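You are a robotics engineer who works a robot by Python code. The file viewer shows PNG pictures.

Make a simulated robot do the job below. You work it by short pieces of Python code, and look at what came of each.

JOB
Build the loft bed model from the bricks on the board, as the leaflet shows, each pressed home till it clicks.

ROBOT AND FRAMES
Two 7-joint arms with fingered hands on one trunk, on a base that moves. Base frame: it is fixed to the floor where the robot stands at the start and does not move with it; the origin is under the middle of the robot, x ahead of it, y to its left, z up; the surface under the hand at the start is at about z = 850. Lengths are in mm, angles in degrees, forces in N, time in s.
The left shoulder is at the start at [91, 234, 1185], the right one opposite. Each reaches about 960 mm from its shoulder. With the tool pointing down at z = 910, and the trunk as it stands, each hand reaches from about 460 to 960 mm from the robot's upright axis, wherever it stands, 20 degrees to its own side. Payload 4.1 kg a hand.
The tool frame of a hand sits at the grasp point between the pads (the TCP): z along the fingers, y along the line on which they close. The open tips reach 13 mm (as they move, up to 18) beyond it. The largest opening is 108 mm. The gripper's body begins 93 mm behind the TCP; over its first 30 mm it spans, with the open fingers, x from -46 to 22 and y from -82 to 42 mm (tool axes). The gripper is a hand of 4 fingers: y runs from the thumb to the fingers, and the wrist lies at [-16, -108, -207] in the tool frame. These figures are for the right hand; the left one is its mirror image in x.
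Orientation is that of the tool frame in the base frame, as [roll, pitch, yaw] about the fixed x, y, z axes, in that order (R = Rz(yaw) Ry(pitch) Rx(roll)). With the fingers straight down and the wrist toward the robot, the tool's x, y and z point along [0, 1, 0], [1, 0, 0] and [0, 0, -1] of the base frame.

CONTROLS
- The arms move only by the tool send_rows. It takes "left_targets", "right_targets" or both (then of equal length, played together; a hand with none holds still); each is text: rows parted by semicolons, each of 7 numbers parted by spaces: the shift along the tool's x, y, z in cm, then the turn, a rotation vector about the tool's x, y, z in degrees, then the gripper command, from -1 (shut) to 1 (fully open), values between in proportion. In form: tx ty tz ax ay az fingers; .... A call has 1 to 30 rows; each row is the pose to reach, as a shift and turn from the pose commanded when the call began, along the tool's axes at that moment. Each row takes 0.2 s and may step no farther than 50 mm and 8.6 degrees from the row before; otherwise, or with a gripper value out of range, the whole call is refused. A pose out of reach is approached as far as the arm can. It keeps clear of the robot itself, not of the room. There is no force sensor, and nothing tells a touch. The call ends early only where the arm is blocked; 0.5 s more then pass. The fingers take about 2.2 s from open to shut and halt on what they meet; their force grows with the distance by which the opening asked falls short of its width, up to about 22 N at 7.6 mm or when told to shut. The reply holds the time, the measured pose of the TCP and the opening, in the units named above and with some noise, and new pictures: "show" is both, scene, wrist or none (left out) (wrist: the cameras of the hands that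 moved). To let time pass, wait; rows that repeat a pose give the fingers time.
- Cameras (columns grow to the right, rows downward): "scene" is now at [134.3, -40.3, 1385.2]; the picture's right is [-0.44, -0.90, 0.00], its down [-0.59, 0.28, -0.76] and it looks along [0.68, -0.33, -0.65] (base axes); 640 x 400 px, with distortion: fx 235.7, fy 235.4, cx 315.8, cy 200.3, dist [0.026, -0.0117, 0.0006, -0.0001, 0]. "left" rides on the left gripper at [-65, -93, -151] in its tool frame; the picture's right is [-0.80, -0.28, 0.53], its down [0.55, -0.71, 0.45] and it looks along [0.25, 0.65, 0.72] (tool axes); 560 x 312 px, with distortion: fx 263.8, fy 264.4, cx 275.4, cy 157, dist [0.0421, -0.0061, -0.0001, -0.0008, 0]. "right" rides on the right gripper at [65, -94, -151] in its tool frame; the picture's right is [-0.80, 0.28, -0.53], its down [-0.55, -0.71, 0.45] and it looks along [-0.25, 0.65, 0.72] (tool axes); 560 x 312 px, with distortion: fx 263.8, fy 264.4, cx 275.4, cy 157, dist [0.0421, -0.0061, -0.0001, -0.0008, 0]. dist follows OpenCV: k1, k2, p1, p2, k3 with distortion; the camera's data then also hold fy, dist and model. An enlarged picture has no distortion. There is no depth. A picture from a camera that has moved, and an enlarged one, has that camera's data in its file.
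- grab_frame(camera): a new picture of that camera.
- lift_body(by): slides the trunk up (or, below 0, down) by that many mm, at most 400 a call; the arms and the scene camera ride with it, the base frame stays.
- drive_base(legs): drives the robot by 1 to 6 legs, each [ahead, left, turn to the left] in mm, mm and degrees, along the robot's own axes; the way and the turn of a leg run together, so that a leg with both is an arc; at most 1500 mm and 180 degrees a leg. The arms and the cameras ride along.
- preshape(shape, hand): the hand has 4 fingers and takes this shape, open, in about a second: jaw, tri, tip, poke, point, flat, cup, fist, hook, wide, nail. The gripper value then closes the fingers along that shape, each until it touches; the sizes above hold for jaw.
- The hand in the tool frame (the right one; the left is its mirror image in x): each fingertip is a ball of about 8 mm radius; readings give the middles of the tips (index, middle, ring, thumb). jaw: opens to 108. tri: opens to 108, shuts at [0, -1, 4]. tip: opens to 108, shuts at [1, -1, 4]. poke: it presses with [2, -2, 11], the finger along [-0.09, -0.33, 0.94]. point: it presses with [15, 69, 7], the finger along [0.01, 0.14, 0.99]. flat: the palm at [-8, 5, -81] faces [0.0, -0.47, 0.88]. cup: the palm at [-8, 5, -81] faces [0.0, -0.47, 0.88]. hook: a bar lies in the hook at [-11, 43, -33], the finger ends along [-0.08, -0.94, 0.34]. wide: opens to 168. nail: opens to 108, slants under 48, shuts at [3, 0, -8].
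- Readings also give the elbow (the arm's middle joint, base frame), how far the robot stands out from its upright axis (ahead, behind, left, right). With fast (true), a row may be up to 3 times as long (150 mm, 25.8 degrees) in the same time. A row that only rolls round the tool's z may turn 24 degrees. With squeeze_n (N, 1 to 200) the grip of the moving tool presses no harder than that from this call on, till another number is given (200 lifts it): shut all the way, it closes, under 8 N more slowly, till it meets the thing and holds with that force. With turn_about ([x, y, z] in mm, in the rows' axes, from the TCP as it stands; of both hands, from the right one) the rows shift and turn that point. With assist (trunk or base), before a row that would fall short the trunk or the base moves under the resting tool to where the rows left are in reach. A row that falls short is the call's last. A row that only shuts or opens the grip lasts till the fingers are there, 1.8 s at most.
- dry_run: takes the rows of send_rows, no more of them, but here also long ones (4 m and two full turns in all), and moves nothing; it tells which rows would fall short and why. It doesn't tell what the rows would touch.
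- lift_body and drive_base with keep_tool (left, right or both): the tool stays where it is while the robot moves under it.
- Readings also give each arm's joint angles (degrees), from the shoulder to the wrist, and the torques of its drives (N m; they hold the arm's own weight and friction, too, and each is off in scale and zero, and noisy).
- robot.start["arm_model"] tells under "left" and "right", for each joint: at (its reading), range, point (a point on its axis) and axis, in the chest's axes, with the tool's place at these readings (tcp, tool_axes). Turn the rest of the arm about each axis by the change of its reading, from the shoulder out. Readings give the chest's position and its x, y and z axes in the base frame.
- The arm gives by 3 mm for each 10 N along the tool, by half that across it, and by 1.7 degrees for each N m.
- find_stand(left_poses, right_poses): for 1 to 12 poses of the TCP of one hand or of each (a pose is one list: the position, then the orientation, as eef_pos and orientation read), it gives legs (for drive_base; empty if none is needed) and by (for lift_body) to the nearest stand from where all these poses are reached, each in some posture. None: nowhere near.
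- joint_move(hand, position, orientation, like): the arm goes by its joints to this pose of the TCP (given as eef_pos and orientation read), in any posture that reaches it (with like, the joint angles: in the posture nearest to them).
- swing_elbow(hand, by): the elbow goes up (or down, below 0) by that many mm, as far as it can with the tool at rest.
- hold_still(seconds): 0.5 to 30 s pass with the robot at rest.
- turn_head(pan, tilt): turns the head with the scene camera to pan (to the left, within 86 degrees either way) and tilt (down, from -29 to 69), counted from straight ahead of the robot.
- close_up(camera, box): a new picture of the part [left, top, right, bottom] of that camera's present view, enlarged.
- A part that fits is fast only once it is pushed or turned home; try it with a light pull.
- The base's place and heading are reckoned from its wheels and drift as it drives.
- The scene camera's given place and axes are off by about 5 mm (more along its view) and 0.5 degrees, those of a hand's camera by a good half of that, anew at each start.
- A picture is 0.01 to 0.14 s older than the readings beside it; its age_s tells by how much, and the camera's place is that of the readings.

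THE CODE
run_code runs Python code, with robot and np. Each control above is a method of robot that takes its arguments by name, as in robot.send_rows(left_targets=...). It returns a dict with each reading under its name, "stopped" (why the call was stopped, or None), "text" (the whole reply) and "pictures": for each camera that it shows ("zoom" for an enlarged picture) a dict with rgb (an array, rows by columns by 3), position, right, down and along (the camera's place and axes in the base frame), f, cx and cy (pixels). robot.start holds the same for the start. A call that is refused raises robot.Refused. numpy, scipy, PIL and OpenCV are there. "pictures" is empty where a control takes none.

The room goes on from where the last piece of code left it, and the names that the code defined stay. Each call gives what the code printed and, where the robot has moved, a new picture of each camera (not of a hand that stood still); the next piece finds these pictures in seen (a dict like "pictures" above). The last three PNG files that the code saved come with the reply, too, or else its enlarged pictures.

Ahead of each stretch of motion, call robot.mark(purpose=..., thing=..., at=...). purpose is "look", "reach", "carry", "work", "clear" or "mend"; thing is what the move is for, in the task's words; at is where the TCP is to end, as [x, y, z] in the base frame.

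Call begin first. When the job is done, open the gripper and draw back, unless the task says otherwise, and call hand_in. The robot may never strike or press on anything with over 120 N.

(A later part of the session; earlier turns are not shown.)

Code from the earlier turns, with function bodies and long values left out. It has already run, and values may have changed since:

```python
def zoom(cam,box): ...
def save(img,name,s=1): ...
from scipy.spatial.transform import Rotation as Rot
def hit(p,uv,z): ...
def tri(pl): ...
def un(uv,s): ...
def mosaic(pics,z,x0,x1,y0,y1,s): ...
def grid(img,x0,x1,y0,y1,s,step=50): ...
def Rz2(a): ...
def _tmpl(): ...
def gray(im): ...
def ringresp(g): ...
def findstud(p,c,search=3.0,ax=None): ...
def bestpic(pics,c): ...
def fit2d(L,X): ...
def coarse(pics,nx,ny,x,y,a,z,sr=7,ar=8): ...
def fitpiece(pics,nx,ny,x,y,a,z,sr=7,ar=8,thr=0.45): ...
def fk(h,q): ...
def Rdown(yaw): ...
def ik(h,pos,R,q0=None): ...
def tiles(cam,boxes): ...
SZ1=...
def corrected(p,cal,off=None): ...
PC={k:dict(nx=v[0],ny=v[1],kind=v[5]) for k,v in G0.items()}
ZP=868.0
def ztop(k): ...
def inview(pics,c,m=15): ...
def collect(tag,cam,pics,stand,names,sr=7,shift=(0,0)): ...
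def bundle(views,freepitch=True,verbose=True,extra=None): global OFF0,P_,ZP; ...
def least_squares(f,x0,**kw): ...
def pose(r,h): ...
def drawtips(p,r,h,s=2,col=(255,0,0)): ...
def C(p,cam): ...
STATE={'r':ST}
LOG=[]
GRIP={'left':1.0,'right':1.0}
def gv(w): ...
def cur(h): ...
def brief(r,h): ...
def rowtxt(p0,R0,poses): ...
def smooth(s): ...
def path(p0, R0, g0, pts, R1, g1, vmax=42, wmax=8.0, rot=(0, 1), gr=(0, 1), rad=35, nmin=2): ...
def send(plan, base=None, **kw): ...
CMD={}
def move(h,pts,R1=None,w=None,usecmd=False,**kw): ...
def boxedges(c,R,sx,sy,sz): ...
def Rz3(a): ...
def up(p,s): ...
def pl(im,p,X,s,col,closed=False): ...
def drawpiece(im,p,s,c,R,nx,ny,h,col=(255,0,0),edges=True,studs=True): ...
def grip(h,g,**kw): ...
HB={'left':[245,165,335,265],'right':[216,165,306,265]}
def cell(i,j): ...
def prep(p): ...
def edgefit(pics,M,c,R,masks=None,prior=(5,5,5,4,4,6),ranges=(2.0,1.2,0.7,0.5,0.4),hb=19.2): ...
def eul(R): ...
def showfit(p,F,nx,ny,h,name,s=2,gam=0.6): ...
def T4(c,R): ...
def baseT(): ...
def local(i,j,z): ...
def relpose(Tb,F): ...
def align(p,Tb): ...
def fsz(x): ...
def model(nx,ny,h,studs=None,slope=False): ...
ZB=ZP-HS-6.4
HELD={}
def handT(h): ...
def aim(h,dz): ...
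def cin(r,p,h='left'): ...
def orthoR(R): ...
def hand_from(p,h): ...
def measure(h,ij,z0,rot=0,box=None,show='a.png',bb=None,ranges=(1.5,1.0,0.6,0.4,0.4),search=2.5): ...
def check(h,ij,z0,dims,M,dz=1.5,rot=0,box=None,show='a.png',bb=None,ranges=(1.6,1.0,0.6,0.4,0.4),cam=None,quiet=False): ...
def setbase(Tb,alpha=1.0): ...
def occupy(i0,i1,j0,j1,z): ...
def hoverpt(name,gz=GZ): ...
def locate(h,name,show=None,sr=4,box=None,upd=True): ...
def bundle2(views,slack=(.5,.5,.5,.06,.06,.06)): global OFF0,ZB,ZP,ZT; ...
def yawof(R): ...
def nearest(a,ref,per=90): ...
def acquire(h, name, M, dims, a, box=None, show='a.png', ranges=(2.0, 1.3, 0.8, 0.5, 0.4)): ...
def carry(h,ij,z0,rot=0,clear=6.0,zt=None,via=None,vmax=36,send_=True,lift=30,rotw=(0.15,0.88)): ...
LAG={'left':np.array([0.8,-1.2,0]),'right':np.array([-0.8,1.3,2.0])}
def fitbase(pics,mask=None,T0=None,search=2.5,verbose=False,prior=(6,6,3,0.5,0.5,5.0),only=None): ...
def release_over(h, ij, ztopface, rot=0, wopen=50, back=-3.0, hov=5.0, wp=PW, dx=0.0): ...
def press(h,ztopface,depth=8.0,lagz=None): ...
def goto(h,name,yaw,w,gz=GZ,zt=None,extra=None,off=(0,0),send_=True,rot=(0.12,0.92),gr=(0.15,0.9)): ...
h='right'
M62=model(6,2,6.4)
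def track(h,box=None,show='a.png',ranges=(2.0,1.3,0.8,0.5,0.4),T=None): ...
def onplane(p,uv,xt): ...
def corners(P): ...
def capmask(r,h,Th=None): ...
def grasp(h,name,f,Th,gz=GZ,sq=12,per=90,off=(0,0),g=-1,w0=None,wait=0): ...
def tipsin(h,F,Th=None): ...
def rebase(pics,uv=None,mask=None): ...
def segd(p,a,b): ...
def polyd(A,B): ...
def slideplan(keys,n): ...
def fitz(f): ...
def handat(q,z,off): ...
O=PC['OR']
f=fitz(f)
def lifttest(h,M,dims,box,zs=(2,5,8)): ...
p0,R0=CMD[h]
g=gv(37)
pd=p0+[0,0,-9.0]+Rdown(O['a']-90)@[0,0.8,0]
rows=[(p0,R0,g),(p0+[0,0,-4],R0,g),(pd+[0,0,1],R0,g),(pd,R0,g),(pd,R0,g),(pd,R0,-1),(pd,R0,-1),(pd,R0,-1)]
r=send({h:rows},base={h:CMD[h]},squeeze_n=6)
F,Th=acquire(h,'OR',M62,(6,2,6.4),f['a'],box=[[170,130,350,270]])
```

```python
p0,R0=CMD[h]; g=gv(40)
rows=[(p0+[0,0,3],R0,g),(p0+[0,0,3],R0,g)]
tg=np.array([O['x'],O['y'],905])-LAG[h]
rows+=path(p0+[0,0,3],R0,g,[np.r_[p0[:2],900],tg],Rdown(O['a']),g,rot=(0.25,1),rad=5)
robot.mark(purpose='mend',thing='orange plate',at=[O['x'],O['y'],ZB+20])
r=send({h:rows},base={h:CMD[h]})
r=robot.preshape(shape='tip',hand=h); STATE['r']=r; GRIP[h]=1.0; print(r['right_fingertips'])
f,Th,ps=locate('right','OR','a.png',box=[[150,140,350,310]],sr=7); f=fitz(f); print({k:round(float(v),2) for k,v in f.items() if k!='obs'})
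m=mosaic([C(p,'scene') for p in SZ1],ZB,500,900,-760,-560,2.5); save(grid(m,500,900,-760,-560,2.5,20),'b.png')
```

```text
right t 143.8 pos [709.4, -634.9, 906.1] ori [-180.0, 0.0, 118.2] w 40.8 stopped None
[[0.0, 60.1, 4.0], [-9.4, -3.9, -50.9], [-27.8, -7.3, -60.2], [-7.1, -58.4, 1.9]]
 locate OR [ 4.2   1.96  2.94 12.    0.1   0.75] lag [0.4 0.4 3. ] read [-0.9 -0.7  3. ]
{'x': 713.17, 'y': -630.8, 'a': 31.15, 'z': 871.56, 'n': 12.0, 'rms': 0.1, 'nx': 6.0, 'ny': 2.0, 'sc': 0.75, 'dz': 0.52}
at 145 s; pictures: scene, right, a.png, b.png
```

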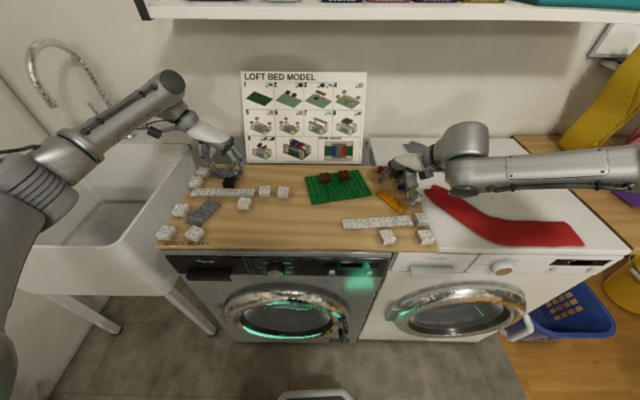

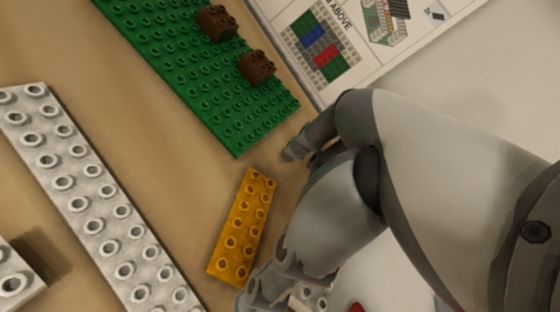

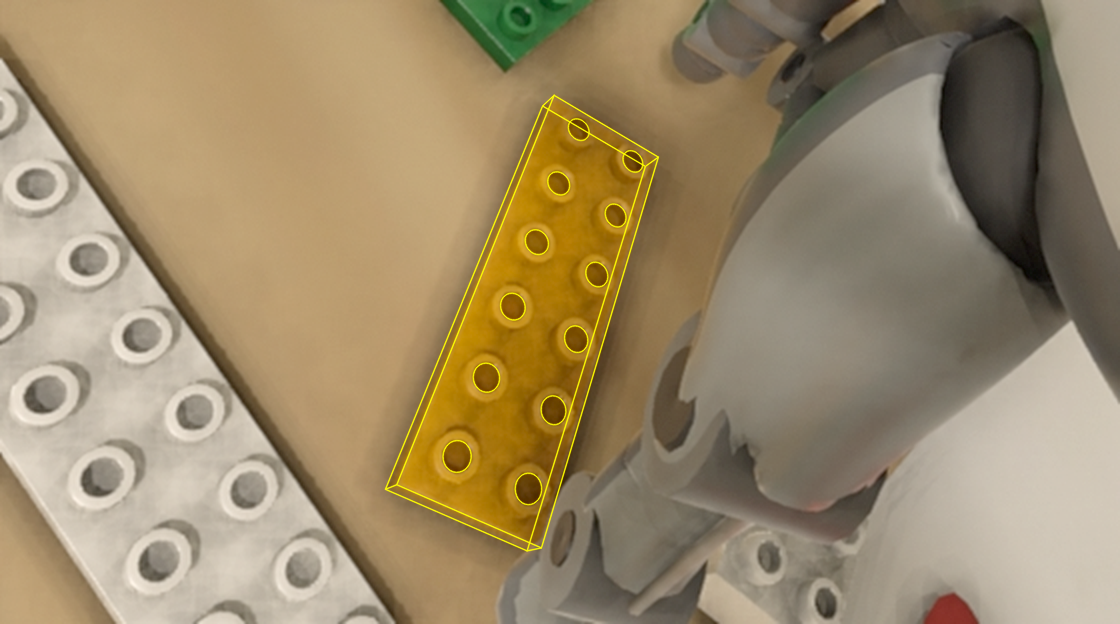

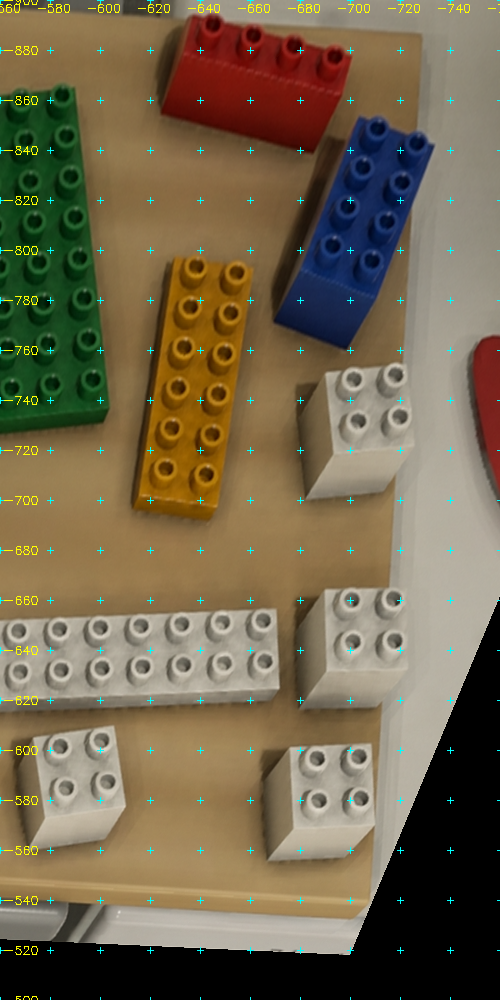

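```python
O.update(x=f['x'],y=f['y'],a=f['a'])
p0,R0=CMD[h]; lag=Th[:3,3]-p0; dR=Th[:3,:3].T@R0
def handat2(q,z,sx=1): R=Rdown(q[2]-3.6*sx); return np.array([q[0],q[1],z])+R@[1.3*sx,0,0]-lag,R@dR
zt=ZB+f['dz']+6.4+12.5; p1,R1=handat2((f['x'],f['y'],f['a']),zt); g=gv(47)
SP=slideplan([(O['x'],O['y'],O['a']),(701,-623,58),(684,-630,85),(677,-655,86.6),(675.5,-675,86.6)],15)
for q in SP[::2].tolist(): print(np.round(q),[round(polyd(corners(dict(O,x=q[0],y=q[1],a=q[2])),corners(PC[k]))) for k in('W9','W10','BASE','LP2')])
robot.mark(purpose='mend',thing='orange plate',at=[675,-675,zt])
rows=path(p0,R0,1.0,[p1+[0,0,16]],R1,g,nmin=6)+[(p1+[0,0,z],R1,g) for z in(14,10,6,2,0)]
r=send({h:rows},base={h:CMD[h]},squeeze_n=8); print(r['right_fingertips'])
F,Th=acquire(h,'OR',M62,(6,2,6.4),f['a'],box=[[150,130,350,300]]); print(tipsin(h,F),r['right_joint torques'],LOG[-2]['right_joint torques'])
```

```text
[ 712. -629.   35.] [33, 32, 6, 12]
[ 708. -625.   44.] [30, 31, 6, 11]
[ 702. -623.   56.] [27, 28, 8, 11]
[ 694. -624.   71.] [22, 21, 16, 12]
[ 686. -628.   84.] [18, 17, 34, 14]
[ 680. -642.   86.] [10, 12, 45, 10]
[ 676. -661.   87.] [11, 8, 57, 8]
[ 676. -675.   87.] [11, 8, 66, 8]
right t 147.5 pos [711.8, -628.6, 880.1] ori [-179.9, -0.3, 117.9] w 47.6 stopped None
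[[-0.2, 31.1, 4.0], [-9.4, -3.9, -50.9], [-27.4, -7.9, -59.7], [-2.8, -32.0, 2.6]]
 gripped: z -0.83 tilt [ 0.4 -0.2  0.2] inhand [-2.   0.1 21.2] inl 426 / 452 lag [-0.   2.3  3.9]
[array([31.1,  0.1, 17.1]), array([-32.1,   1.2,  18.6])] [18.83, 6.4, 8.51, 1.61, -0.73, 0.53, 0.01] [20.15, 7.01, 9.79, 0.91, -0.95, 0.7, 0.04]
at 147 s; pictures: scene, right, a.png
```

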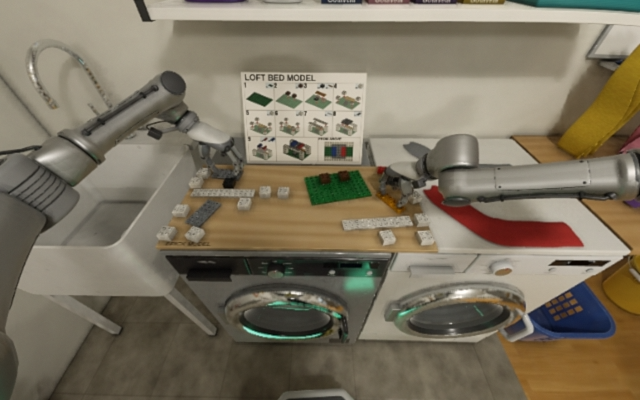

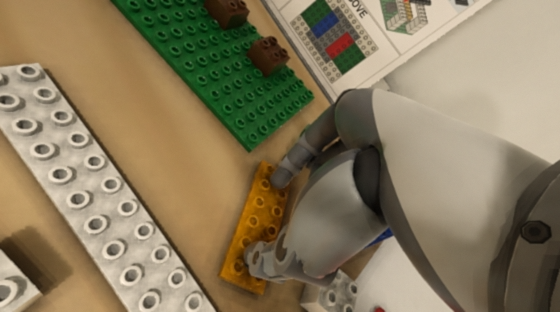

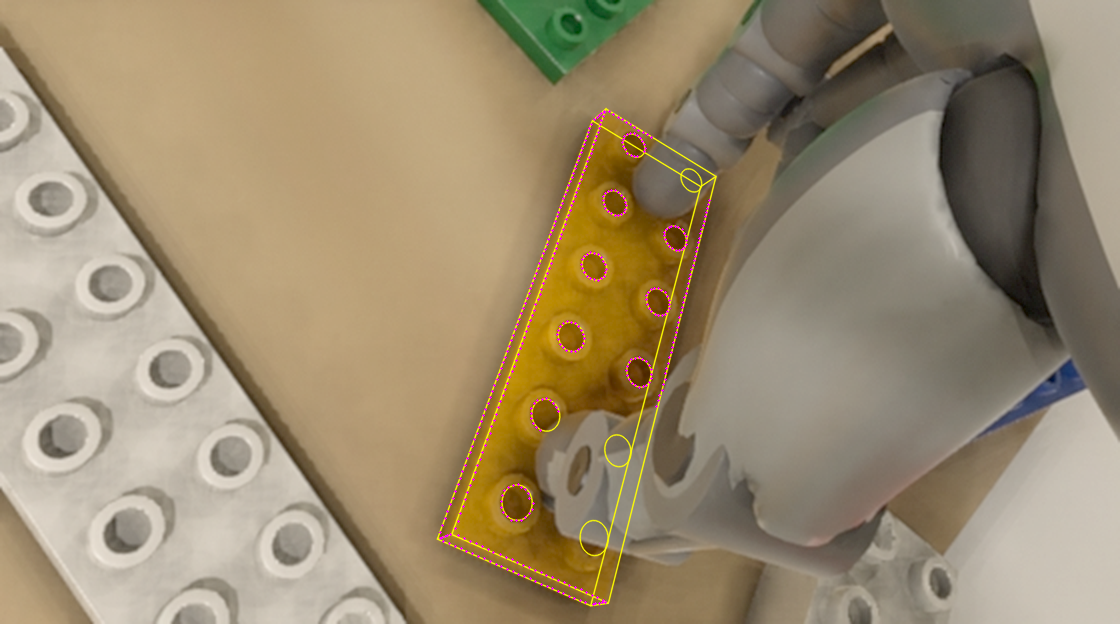

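```python
lag=lag+np.array([0,1,0])*0
rows=[handat2(q,zt)+(g,) for q in SP]
r=send({h:rows[:9]},base={h:CMD[h]}); print(r['right_fingertips'],SP[8])
F=track(h,[[150,130,350,300]],ranges=(3,2,1.3,0.8,0.5,0.4)); print(F['c'],tipsin(h,F))
```

```text
right t 149.7 pos [683.2, -629.5, 880.2] ori [-179.9, 0.1, 170.4] w 48.0 stopped None
[[-0.2, 31.1, 4.0], [-9.4, -3.9, -50.9], [-27.4, -7.9, -59.7], [-2.7, -30.5, 3.5]] [ 686.14 -628.28   83.52]
 over board -7.62 eul [-2.8 -9.4 86.6] inhand [-5.5  4.2 27.8] inl 128 / 164 lag [-1.3  0.   3.7]
[ 689.41 -625.23  853.75] [array([30.8,  1.5, 19.1]), array([-29.8,   5.2,  29.8])]
at 150 s; pictures: scene, right, a.png
```

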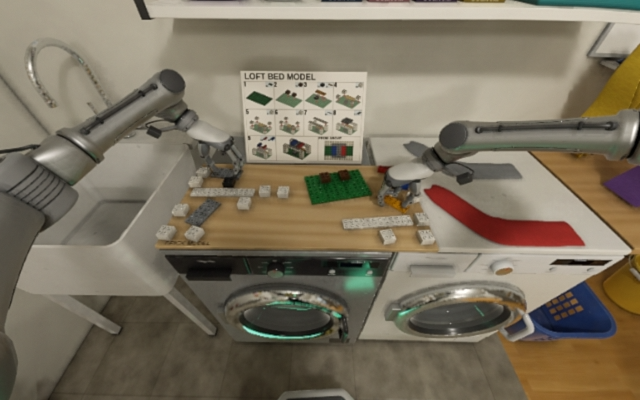

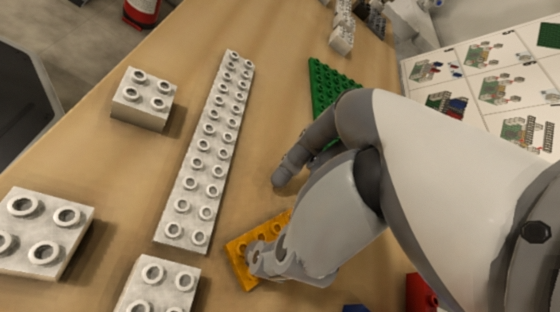

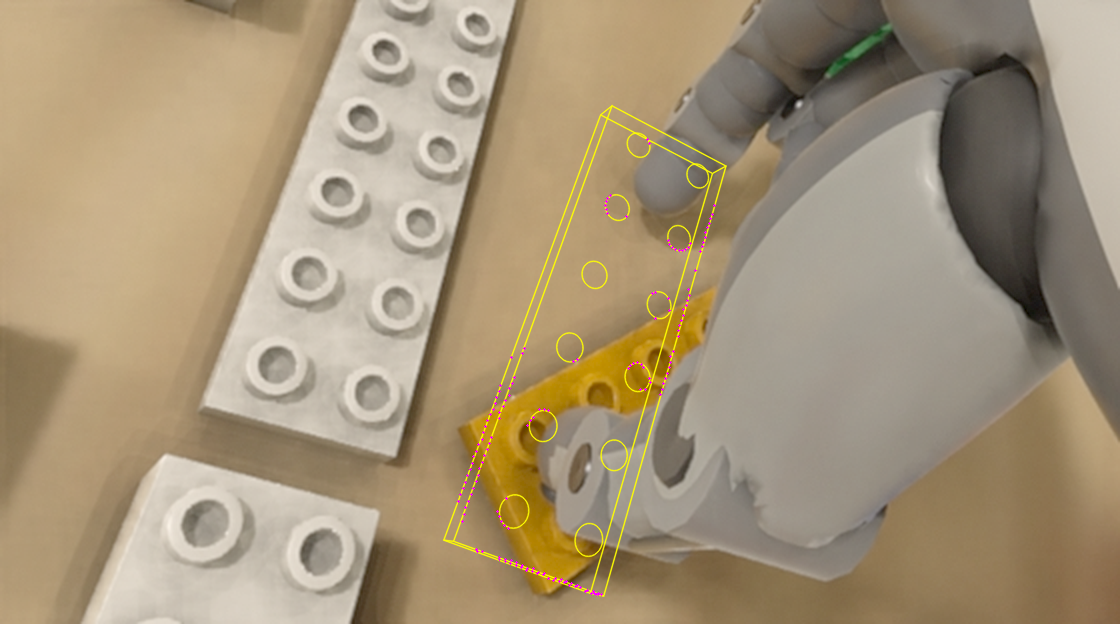

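```python
ps=[C(zoom('right',[150,130,350,300]),'right')]; Th=hand_from(ps[0],h); mk=capmask(STATE['r'],h,Th)
E=hit(ps[0],un([(657,358),(598,394),(460,431),(533,588)],2),ZP); d=E[0]-E[1]; a0=np.degrees(np.arctan2(d[1],d[0])); c0=E[1,:2]+Rz2(a0)@[24,-8]; print(np.linalg.norm(d),a0,c0)
F=edgefit(ps,M62,[c0[0],c0[1],ZB],Rz3(a0),[mk],ranges=(2,1.0,0.6,0.4),hb=6.4,prior=(5,5,3,0.5,0.5,5)); print(F['c'],eul(F['R']),F['inl'],F['n'],tipsin(h,F)); showfit(ps[0],F,6,2,6.4,'b.png')
O.update(x=F['c'][0],y=F['c'][1],a=eul(F['R'])[2])
p0,R0=CMD[h]
def handat2(q,z,sx=1,tilt=2.8): R=Rdown(q[2]-3.0*sx)@Rot.from_euler('x',tilt,degrees=True).as_matrix(); return np.array([q[0],q[1],z])+Rdown(q[2])@[1.3*sx,0,0]-lag,R@dR
p1,R1=handat2((O['x'],O['y'],O['a']),zt+11)
rows=[(p0+[0,0,5],R0,g)]+path(p0+[0,0,5],R0,g,[p0+[0,0,12],p1],R1,g,rot=(0.15,1),rad=4)
r=send({h:rows},base={h:CMD[h]})
f,Th,ps=locate('right','OR','a.png',box=[[150,130,350,300]],sr=4); f=fitz(f); print({k:round(float(v),2) for k,v in f.items() if k!='obs'})
```

```text
16.020190881247135 44.34984105385009 [ 706.7  -634.01]
[ 708.67 -634.27  859.36] [-0.38  0.02 43.62] 150 176 [array([10.6, 40.1, 18.4]), array([-37.3,   1.2,  18.6])]
right t 151.8 pos [707.1, -632.1, 891.1] ori [-177.1, -0.1, 130.6] w 48.2 stopped None
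 locate OR [-1.5  -0.84  0.29 10.    0.15  0.69] lag [-0.7  1.1  2.8] read [-0.3  1.7  2.3]
{'x': 706.77, 'y': -635.12, 'a': 43.89, 'z': 871.56, 'n': 10.0, 'rms': 0.15, 'nx': 6.0, 'ny': 2.0, 'sc': 0.69, 'dz': 0.67}
at 152 s; pictures: scene, right, b.png, a.png
```

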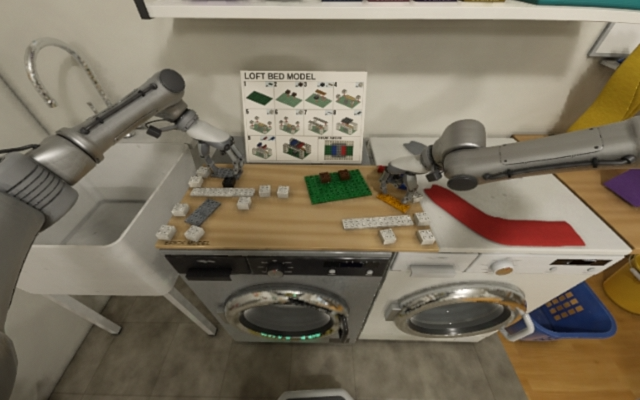

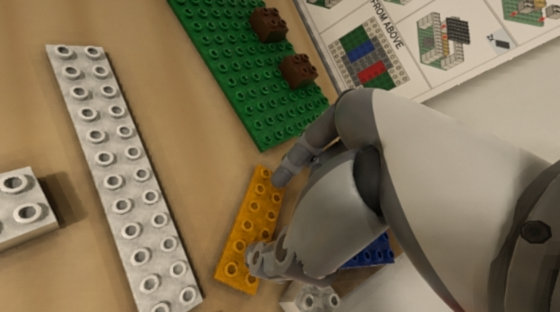

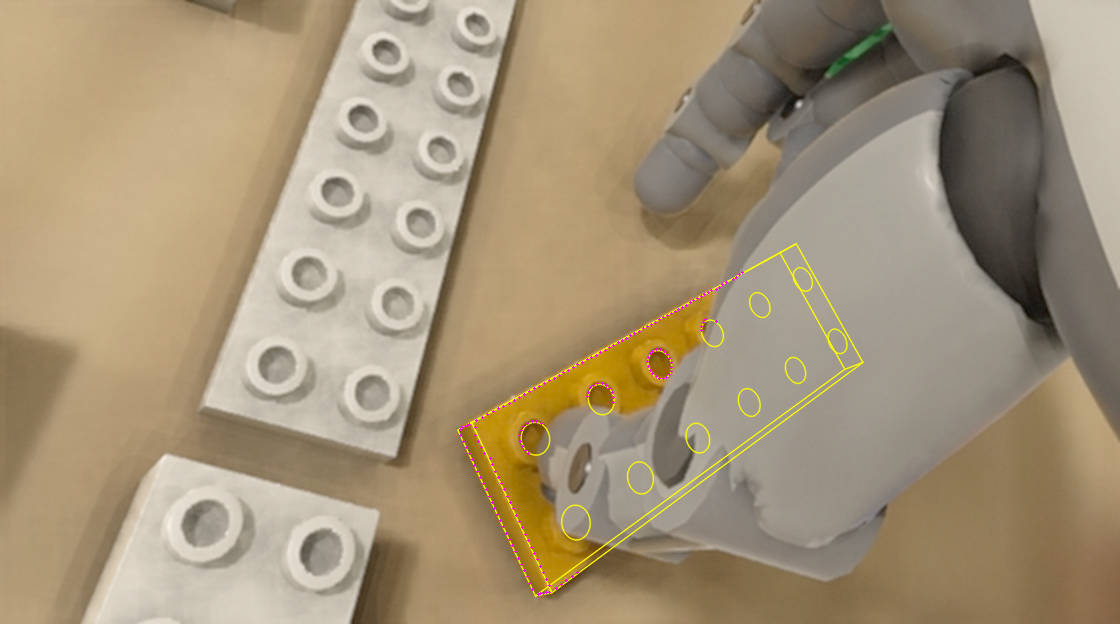

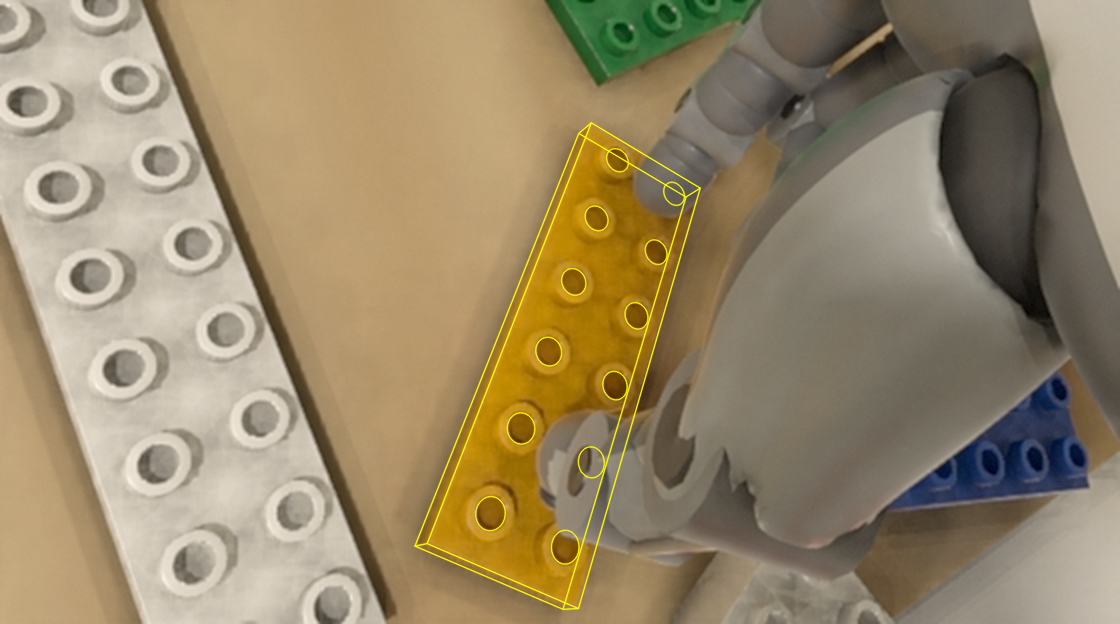

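```python
O.update(x=f['x'],y=f['y'],a=f['a']); p0,R0=CMD[h]; lag=Th[:3,3]-p0
zt=ZB+f['dz']+18.2; p1,R1=handat2((f['x'],f['y'],f['a']),zt)
SP=slideplan([(O['x'],O['y'],O['a']),(697,-629,64),(682,-634,85),(677,-655,86.6),(675.5,-675,86.6)],13)
rows=[(p1+[0,0,z],R1,g) for z in(7,3,0,0)]+[handat2(q,zt)+(g,) for q in SP]
r=send({h:rows[:4+7]},base={h:CMD[h]}); print(r['right_fingertips'],SP[6])
HELD[h]=dict(T=np.linalg.inv(T4(p1+lag+[0,0,1.8],R1@dR.T))@T4([f['x'],f['y'],ZB+f['dz']],Rz3(f['a'])),M=M62,dims=(6,2,6.4))
F=track(h,[[150,130,350,300]],ranges=(3,2,1.3,0.8,0.5,0.4)); print(F['c'],tipsin(h,F))
```

```text
right t 154.4 pos [684.3, -632.0, 879.1] ori [-177.7, 0.3, 169.5] w 47.5 stopped None
[[-0.2, 31.1, 4.0], [-9.4, -3.9, -50.9], [-27.4, -7.9, -59.7], [-2.7, -30.5, 3.5]] [ 685.36 -631.85   81.96]
 over board -4.24 eul [ 4.2  1.8 80.7] inhand [-4.1  2.4 23.2] inl 156 / 208 lag [-1.9  1.1  2.9]
[ 687.39 -630.98  857.12] [array([29. ,  4.8, 18.6]), array([-32.7,   3.7,  19.7])]
at 154 s; pictures: scene, right, a.png
```

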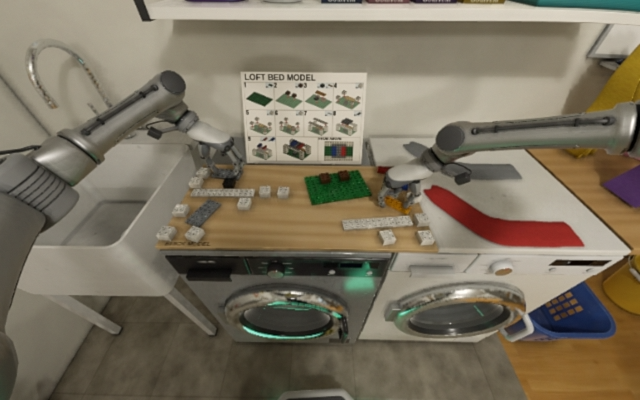

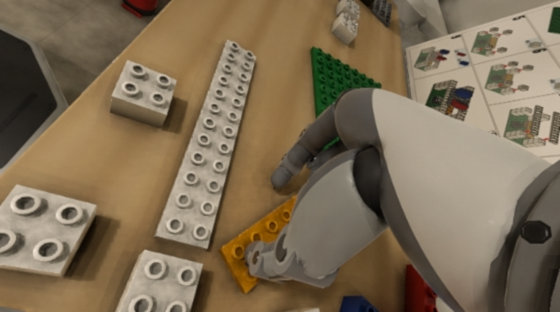

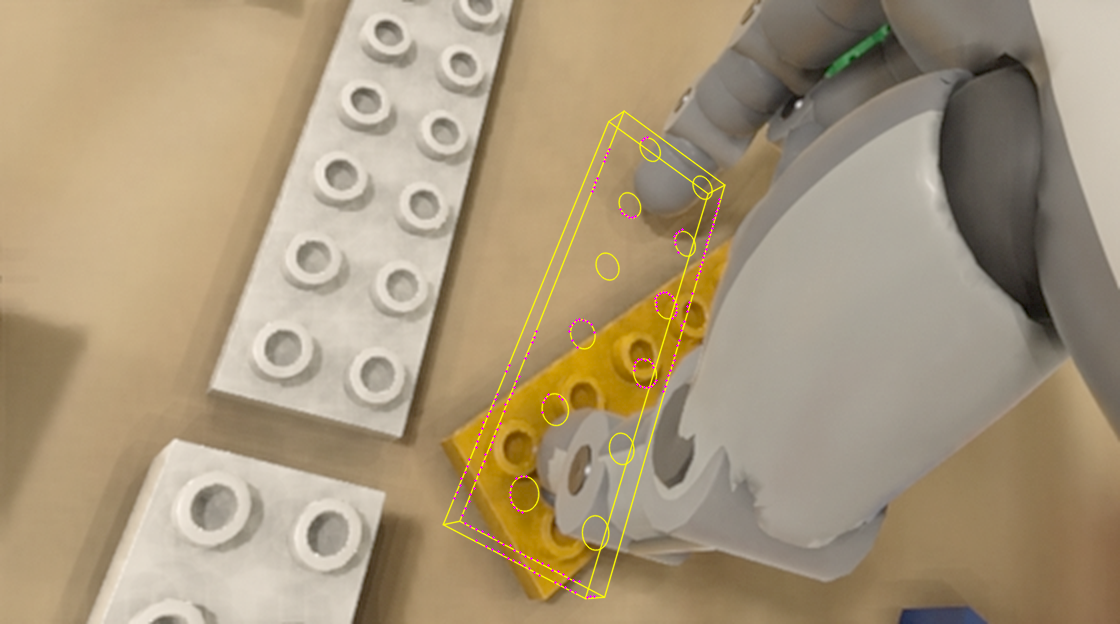

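```python
ps=[C(zoom('right',[150,130,350,300]),'right')]; Th=hand_from(ps[0],h); mk=capmask(STATE['r'],h,Th)
E=hit(ps[0],un([(637,354),(517,445)],2),ZP); d=E[0]-E[1]; a0=np.degrees(np.arctan2(d[1],d[0])); c0=E[1,:2]+Rz2(a0)@[40,-8]; print(np.linalg.norm(d),a0,c0)
F=edgefit(ps,M62,[c0[0],c0[1],ZB],Rz3(a0),[mk],ranges=(2,1.0,0.6,0.4),hb=6.4,prior=(5,5,3,0.5,0.5,5)); print(F['c'],eul(F['R']),F['inl'],F['n'],tipsin(h,F))
O.update(x=F['c'][0],y=F['c'][1],a=eul(F['R'])[2])
p0,R0=CMD[h]; tg=np.array([O['x'],O['y'],904])-LAG[h]
rows=[(p0+[0,0,5],R0,g)]+path(p0+[0,0,5],R0,g,[p0+[0,0,24],tg],Rdown(O['a']-90),g,rot=(0.12,1),rad=4)
robot.mark(purpose='mend',thing='orange plate',at=[O['x'],O['y'],ZB+16])
r=send({h:rows},base={h:CMD[h]})
r=robot.preshape(shape='tri',hand=h); STATE['r']=r; GRIP[h]=1.0
f,Th,ps=locate('right','OR','a.png',box=[[160,145,350,295]],sr=5); f=fitz(f); print({k:round(float(v),2) for k,v in f.items() if k!='obs'})
```

```text
31.093474931574868 48.96794439292037 [ 701.75 -637.25]
[ 703.16 -637.21  860.05] [-0.94 -0.66 48.86] 186 209 [array([17.7, 34.2, 15.4]), array([-33.9,   0.7,  18.4])]
right t 159.4 pos [703.0, -637.4, 903.7] ori [179.9, 0.0, 48.8] w 47.5 stopped None
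 locate OR [-1.57 -3.19 -0.44 10.    0.14  0.71] lag [-1.8  0.1  3.6] read [-1.1  1.3  1.5]
{'x': 701.44, 'y': -639.99, 'a': 48.51, 'z': 871.56, 'n': 10.0, 'rms': 0.14, 'nx': 6.0, 'ny': 2.0, 'sc': 0.71, 'dz': 0.77}
at 160 s; pictures: scene, right, a.png
```

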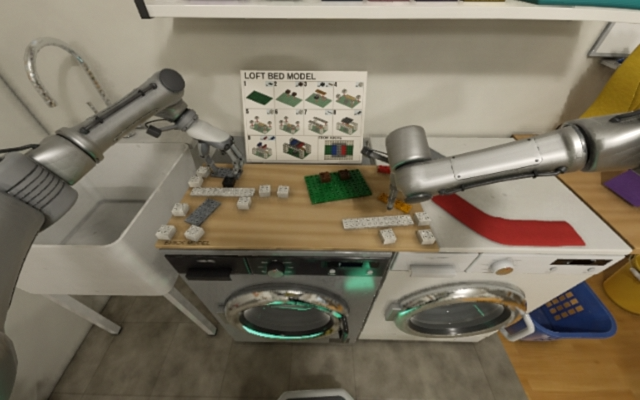

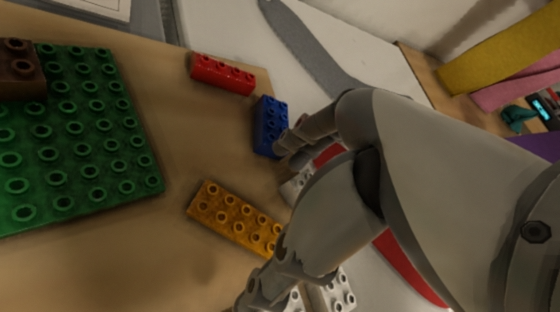

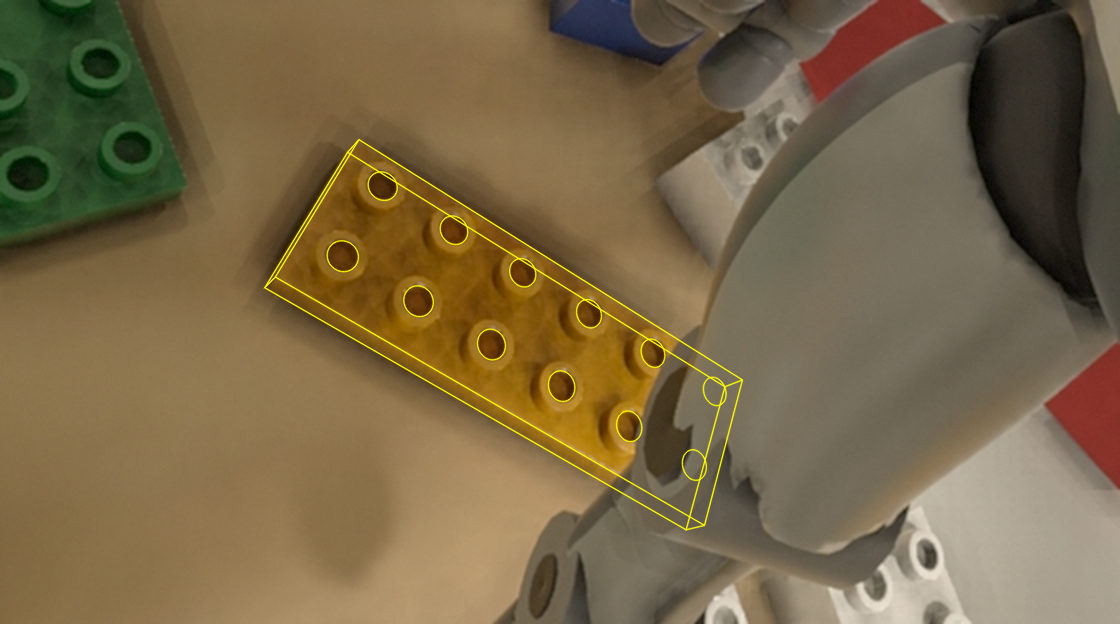

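```python
O.update(x=f['x'],y=f['y'],a=f['a']); p0,R0=CMD[h]; lag=Th[:3,3]-p0; dR=Th[:3,:3].T@R0
def handat3(q,z,dyaw=-90,tilt=2.5,off=(0,0)): Rd=Rdown(q[2]+dyaw); return np.array([q[0],q[1],z])+Rd@np.r_[off,0]-lag,Rd@Rot.from_euler('x',tilt,degrees=True).as_matrix()@dR
zt=ZB+f['dz']+15.2; p1,R1=handat3((f['x'],f['y'],f['a']),zt)
g0,g=gv(39),gv(28.5)
rows=[(p0,R0,g0)]+path(p0,R0,g0,[p1+[0,0,14],p1],R1,g0,vmax=12,rot=(0,0.5),rad=6)+[(p1,R1,g),(p1,R1,g)]
SP=slideplan([(O['x'],O['y'],O['a']),(690,-634,70),(680,-632,92)],9)
rows+=[handat3(q,zt)+(g,) for q in SP]
r=send({h:rows},base={h:CMD[h]},squeeze_n=2); print(r['right_fingertips'])
ps=[C(zoom('right',[160,130,350,280]),'right')]; Th=hand_from(ps[0],h); mk=capmask(STATE['r'],h,Th)
f=fitpiece(ps,6,2,679,-632,84,ZP,sr=7,ar=14); print({k:round(float(v),2) for k,v in f.items() if k!='obs'})
F=edgefit(ps,M62,[f['x'],f['y'],ZB],Rz3(f['a']),[mk],ranges=(2,1.0,0.6,0.4),hb=6.4,prior=(5,5,3,0.5,0.5,5)); print(F['c'],eul(F['R']),F['inl'],F['n'],tipsin(h,F)); showfit(ps[0],F,6,2,6.4,'a.png')
```

```text
right t 166.1 pos [681.7, -631.2, 877.2] ori [-177.6, -0.4, 92.0] w 28.6 stopped None
[[8.5, 23.4, 4.2], [-10.5, 21.8, 4.1], [-27.4, -7.9, -59.7], [-1.9, -23.2, 2.8]]
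{'x': 682.41, 'y': -629.65, 'a': 68.41, 'z': 871.56, 'n': 7.0, 'rms': 0.09, 'nx': 6.0, 'ny': 2.0, 'sc': 0.69}
[ 682.72 -629.74  860.89] [ 0.39  0.06 68.45] 270 311 [array([ 16. , -17.8,  11.8]), array([-12.1,  20.7,  14.8])]
at 166 s; pictures: scene, right, a.png
```

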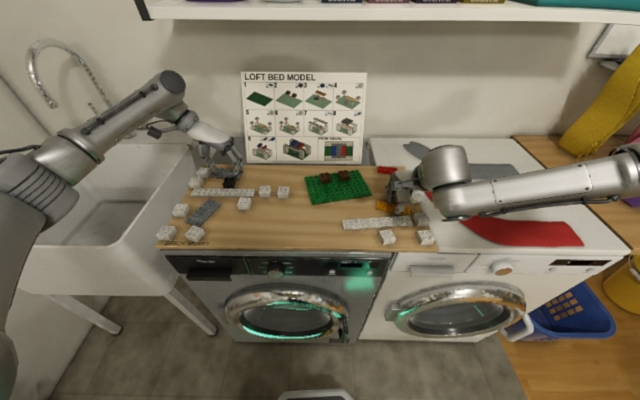

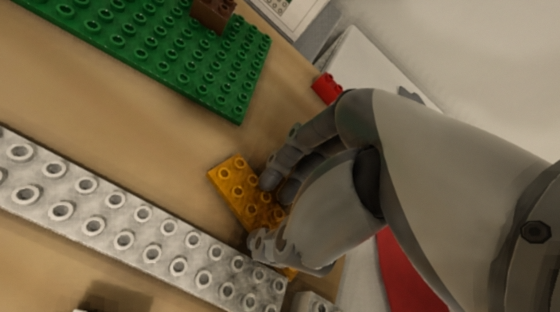

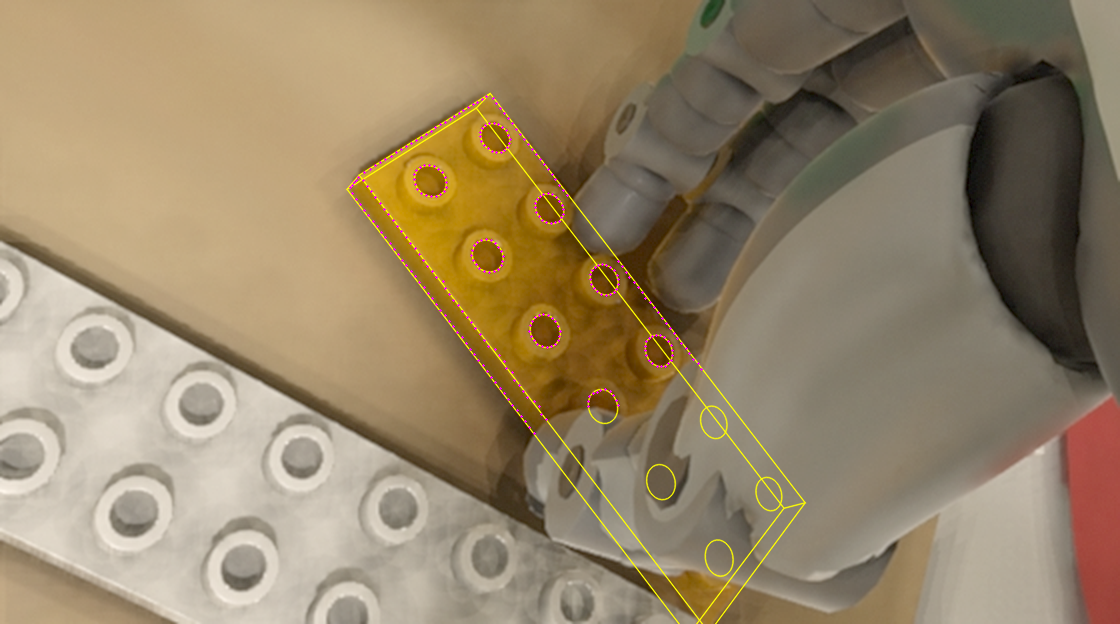

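```python
SP=slideplan([(680,-632,92),(680.5,-632,102),(679.5,-632,111)],5)
r=send({h:[handat3(q,zt)+(g,) for q in SP]},base={h:CMD[h]}); print(r['right_fingertips'])
ps=[C(zoom('right',[160,130,350,280]),'right')]; Th=hand_from(ps[0],h); mk=capmask(STATE['r'],h,Th)
f=fitpiece(ps,6,2,681,-630,86,ZP,sr=7,ar=12); print({k:round(float(v),2) for k,v in f.items() if k!='obs'})
F=edgefit(ps,M62,[f['x'],f['y'],ZB],Rz3(f['a']),[mk],ranges=(2,1.0,0.6,0.4),hb=6.4,prior=(5,5,3,0.5,0.5,5)); print(F['c'],eul(F['R']),F['inl'],F['n'],tipsin(h,F)); showfit(ps[0],F,6,2,6.4,'a.png')
```

```text
right t 167.4 pos [681.2, -630.4, 878.0] ori [-177.4, -0.7, 110.9] w 28.8 stopped None
[[8.5, 23.4, 4.2], [-10.5, 21.8, 4.1], [-27.4, -7.9, -59.7], [-1.9, -23.2, 2.8]]
{'x': 679.68, 'y': -629.59, 'a': 82.78, 'z': 871.56, 'n': 7.0, 'rms': 0.13, 'nx': 6.0, 'ny': 2.0, 'sc': 0.71}
[ 680.32 -629.77  860.5 ] [ 1.06  0.54 82.62] 286 312 [array([ 17.1, -17.1,  14. ]), array([-14.2,  18.9,  16.4])]
at 167 s; pictures: scene, right, a.png
```

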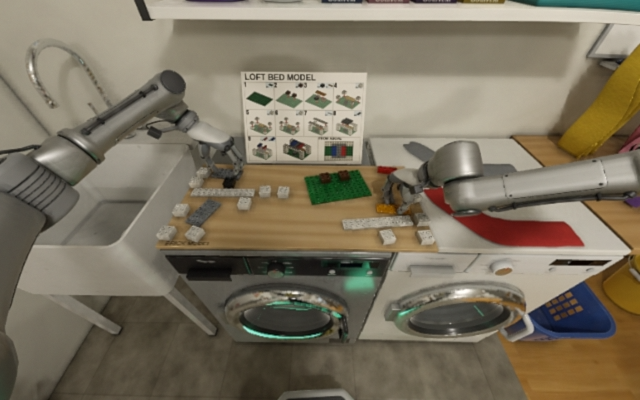

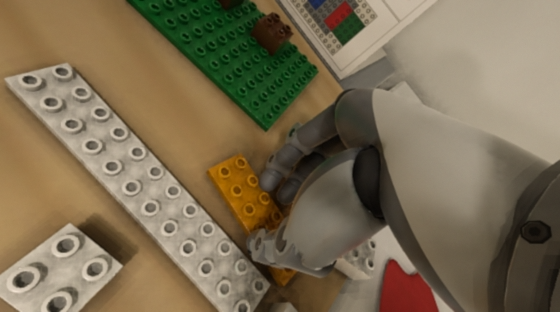

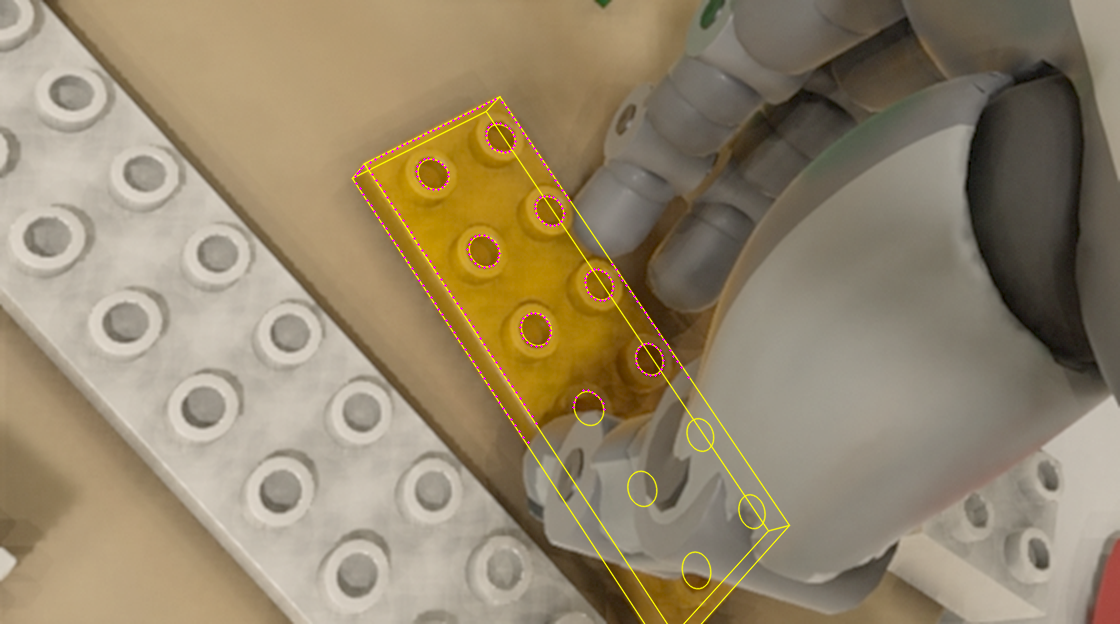

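```python
s=robot.grab_frame(camera='scene')['pictures']['scene']; save(s['rgb'],'a.png',2)
z=zoom('scene',[300,120,520,300]); save(z['rgb'],'b.png',1)
r=robot.grab_frame(camera='right'); save(r['pictures']['right']['rgb'],'c.png',2)
print(r['text'][:3000])
```

```text
taken
at 167 s; pictures: a.png, b.png, c.png
```

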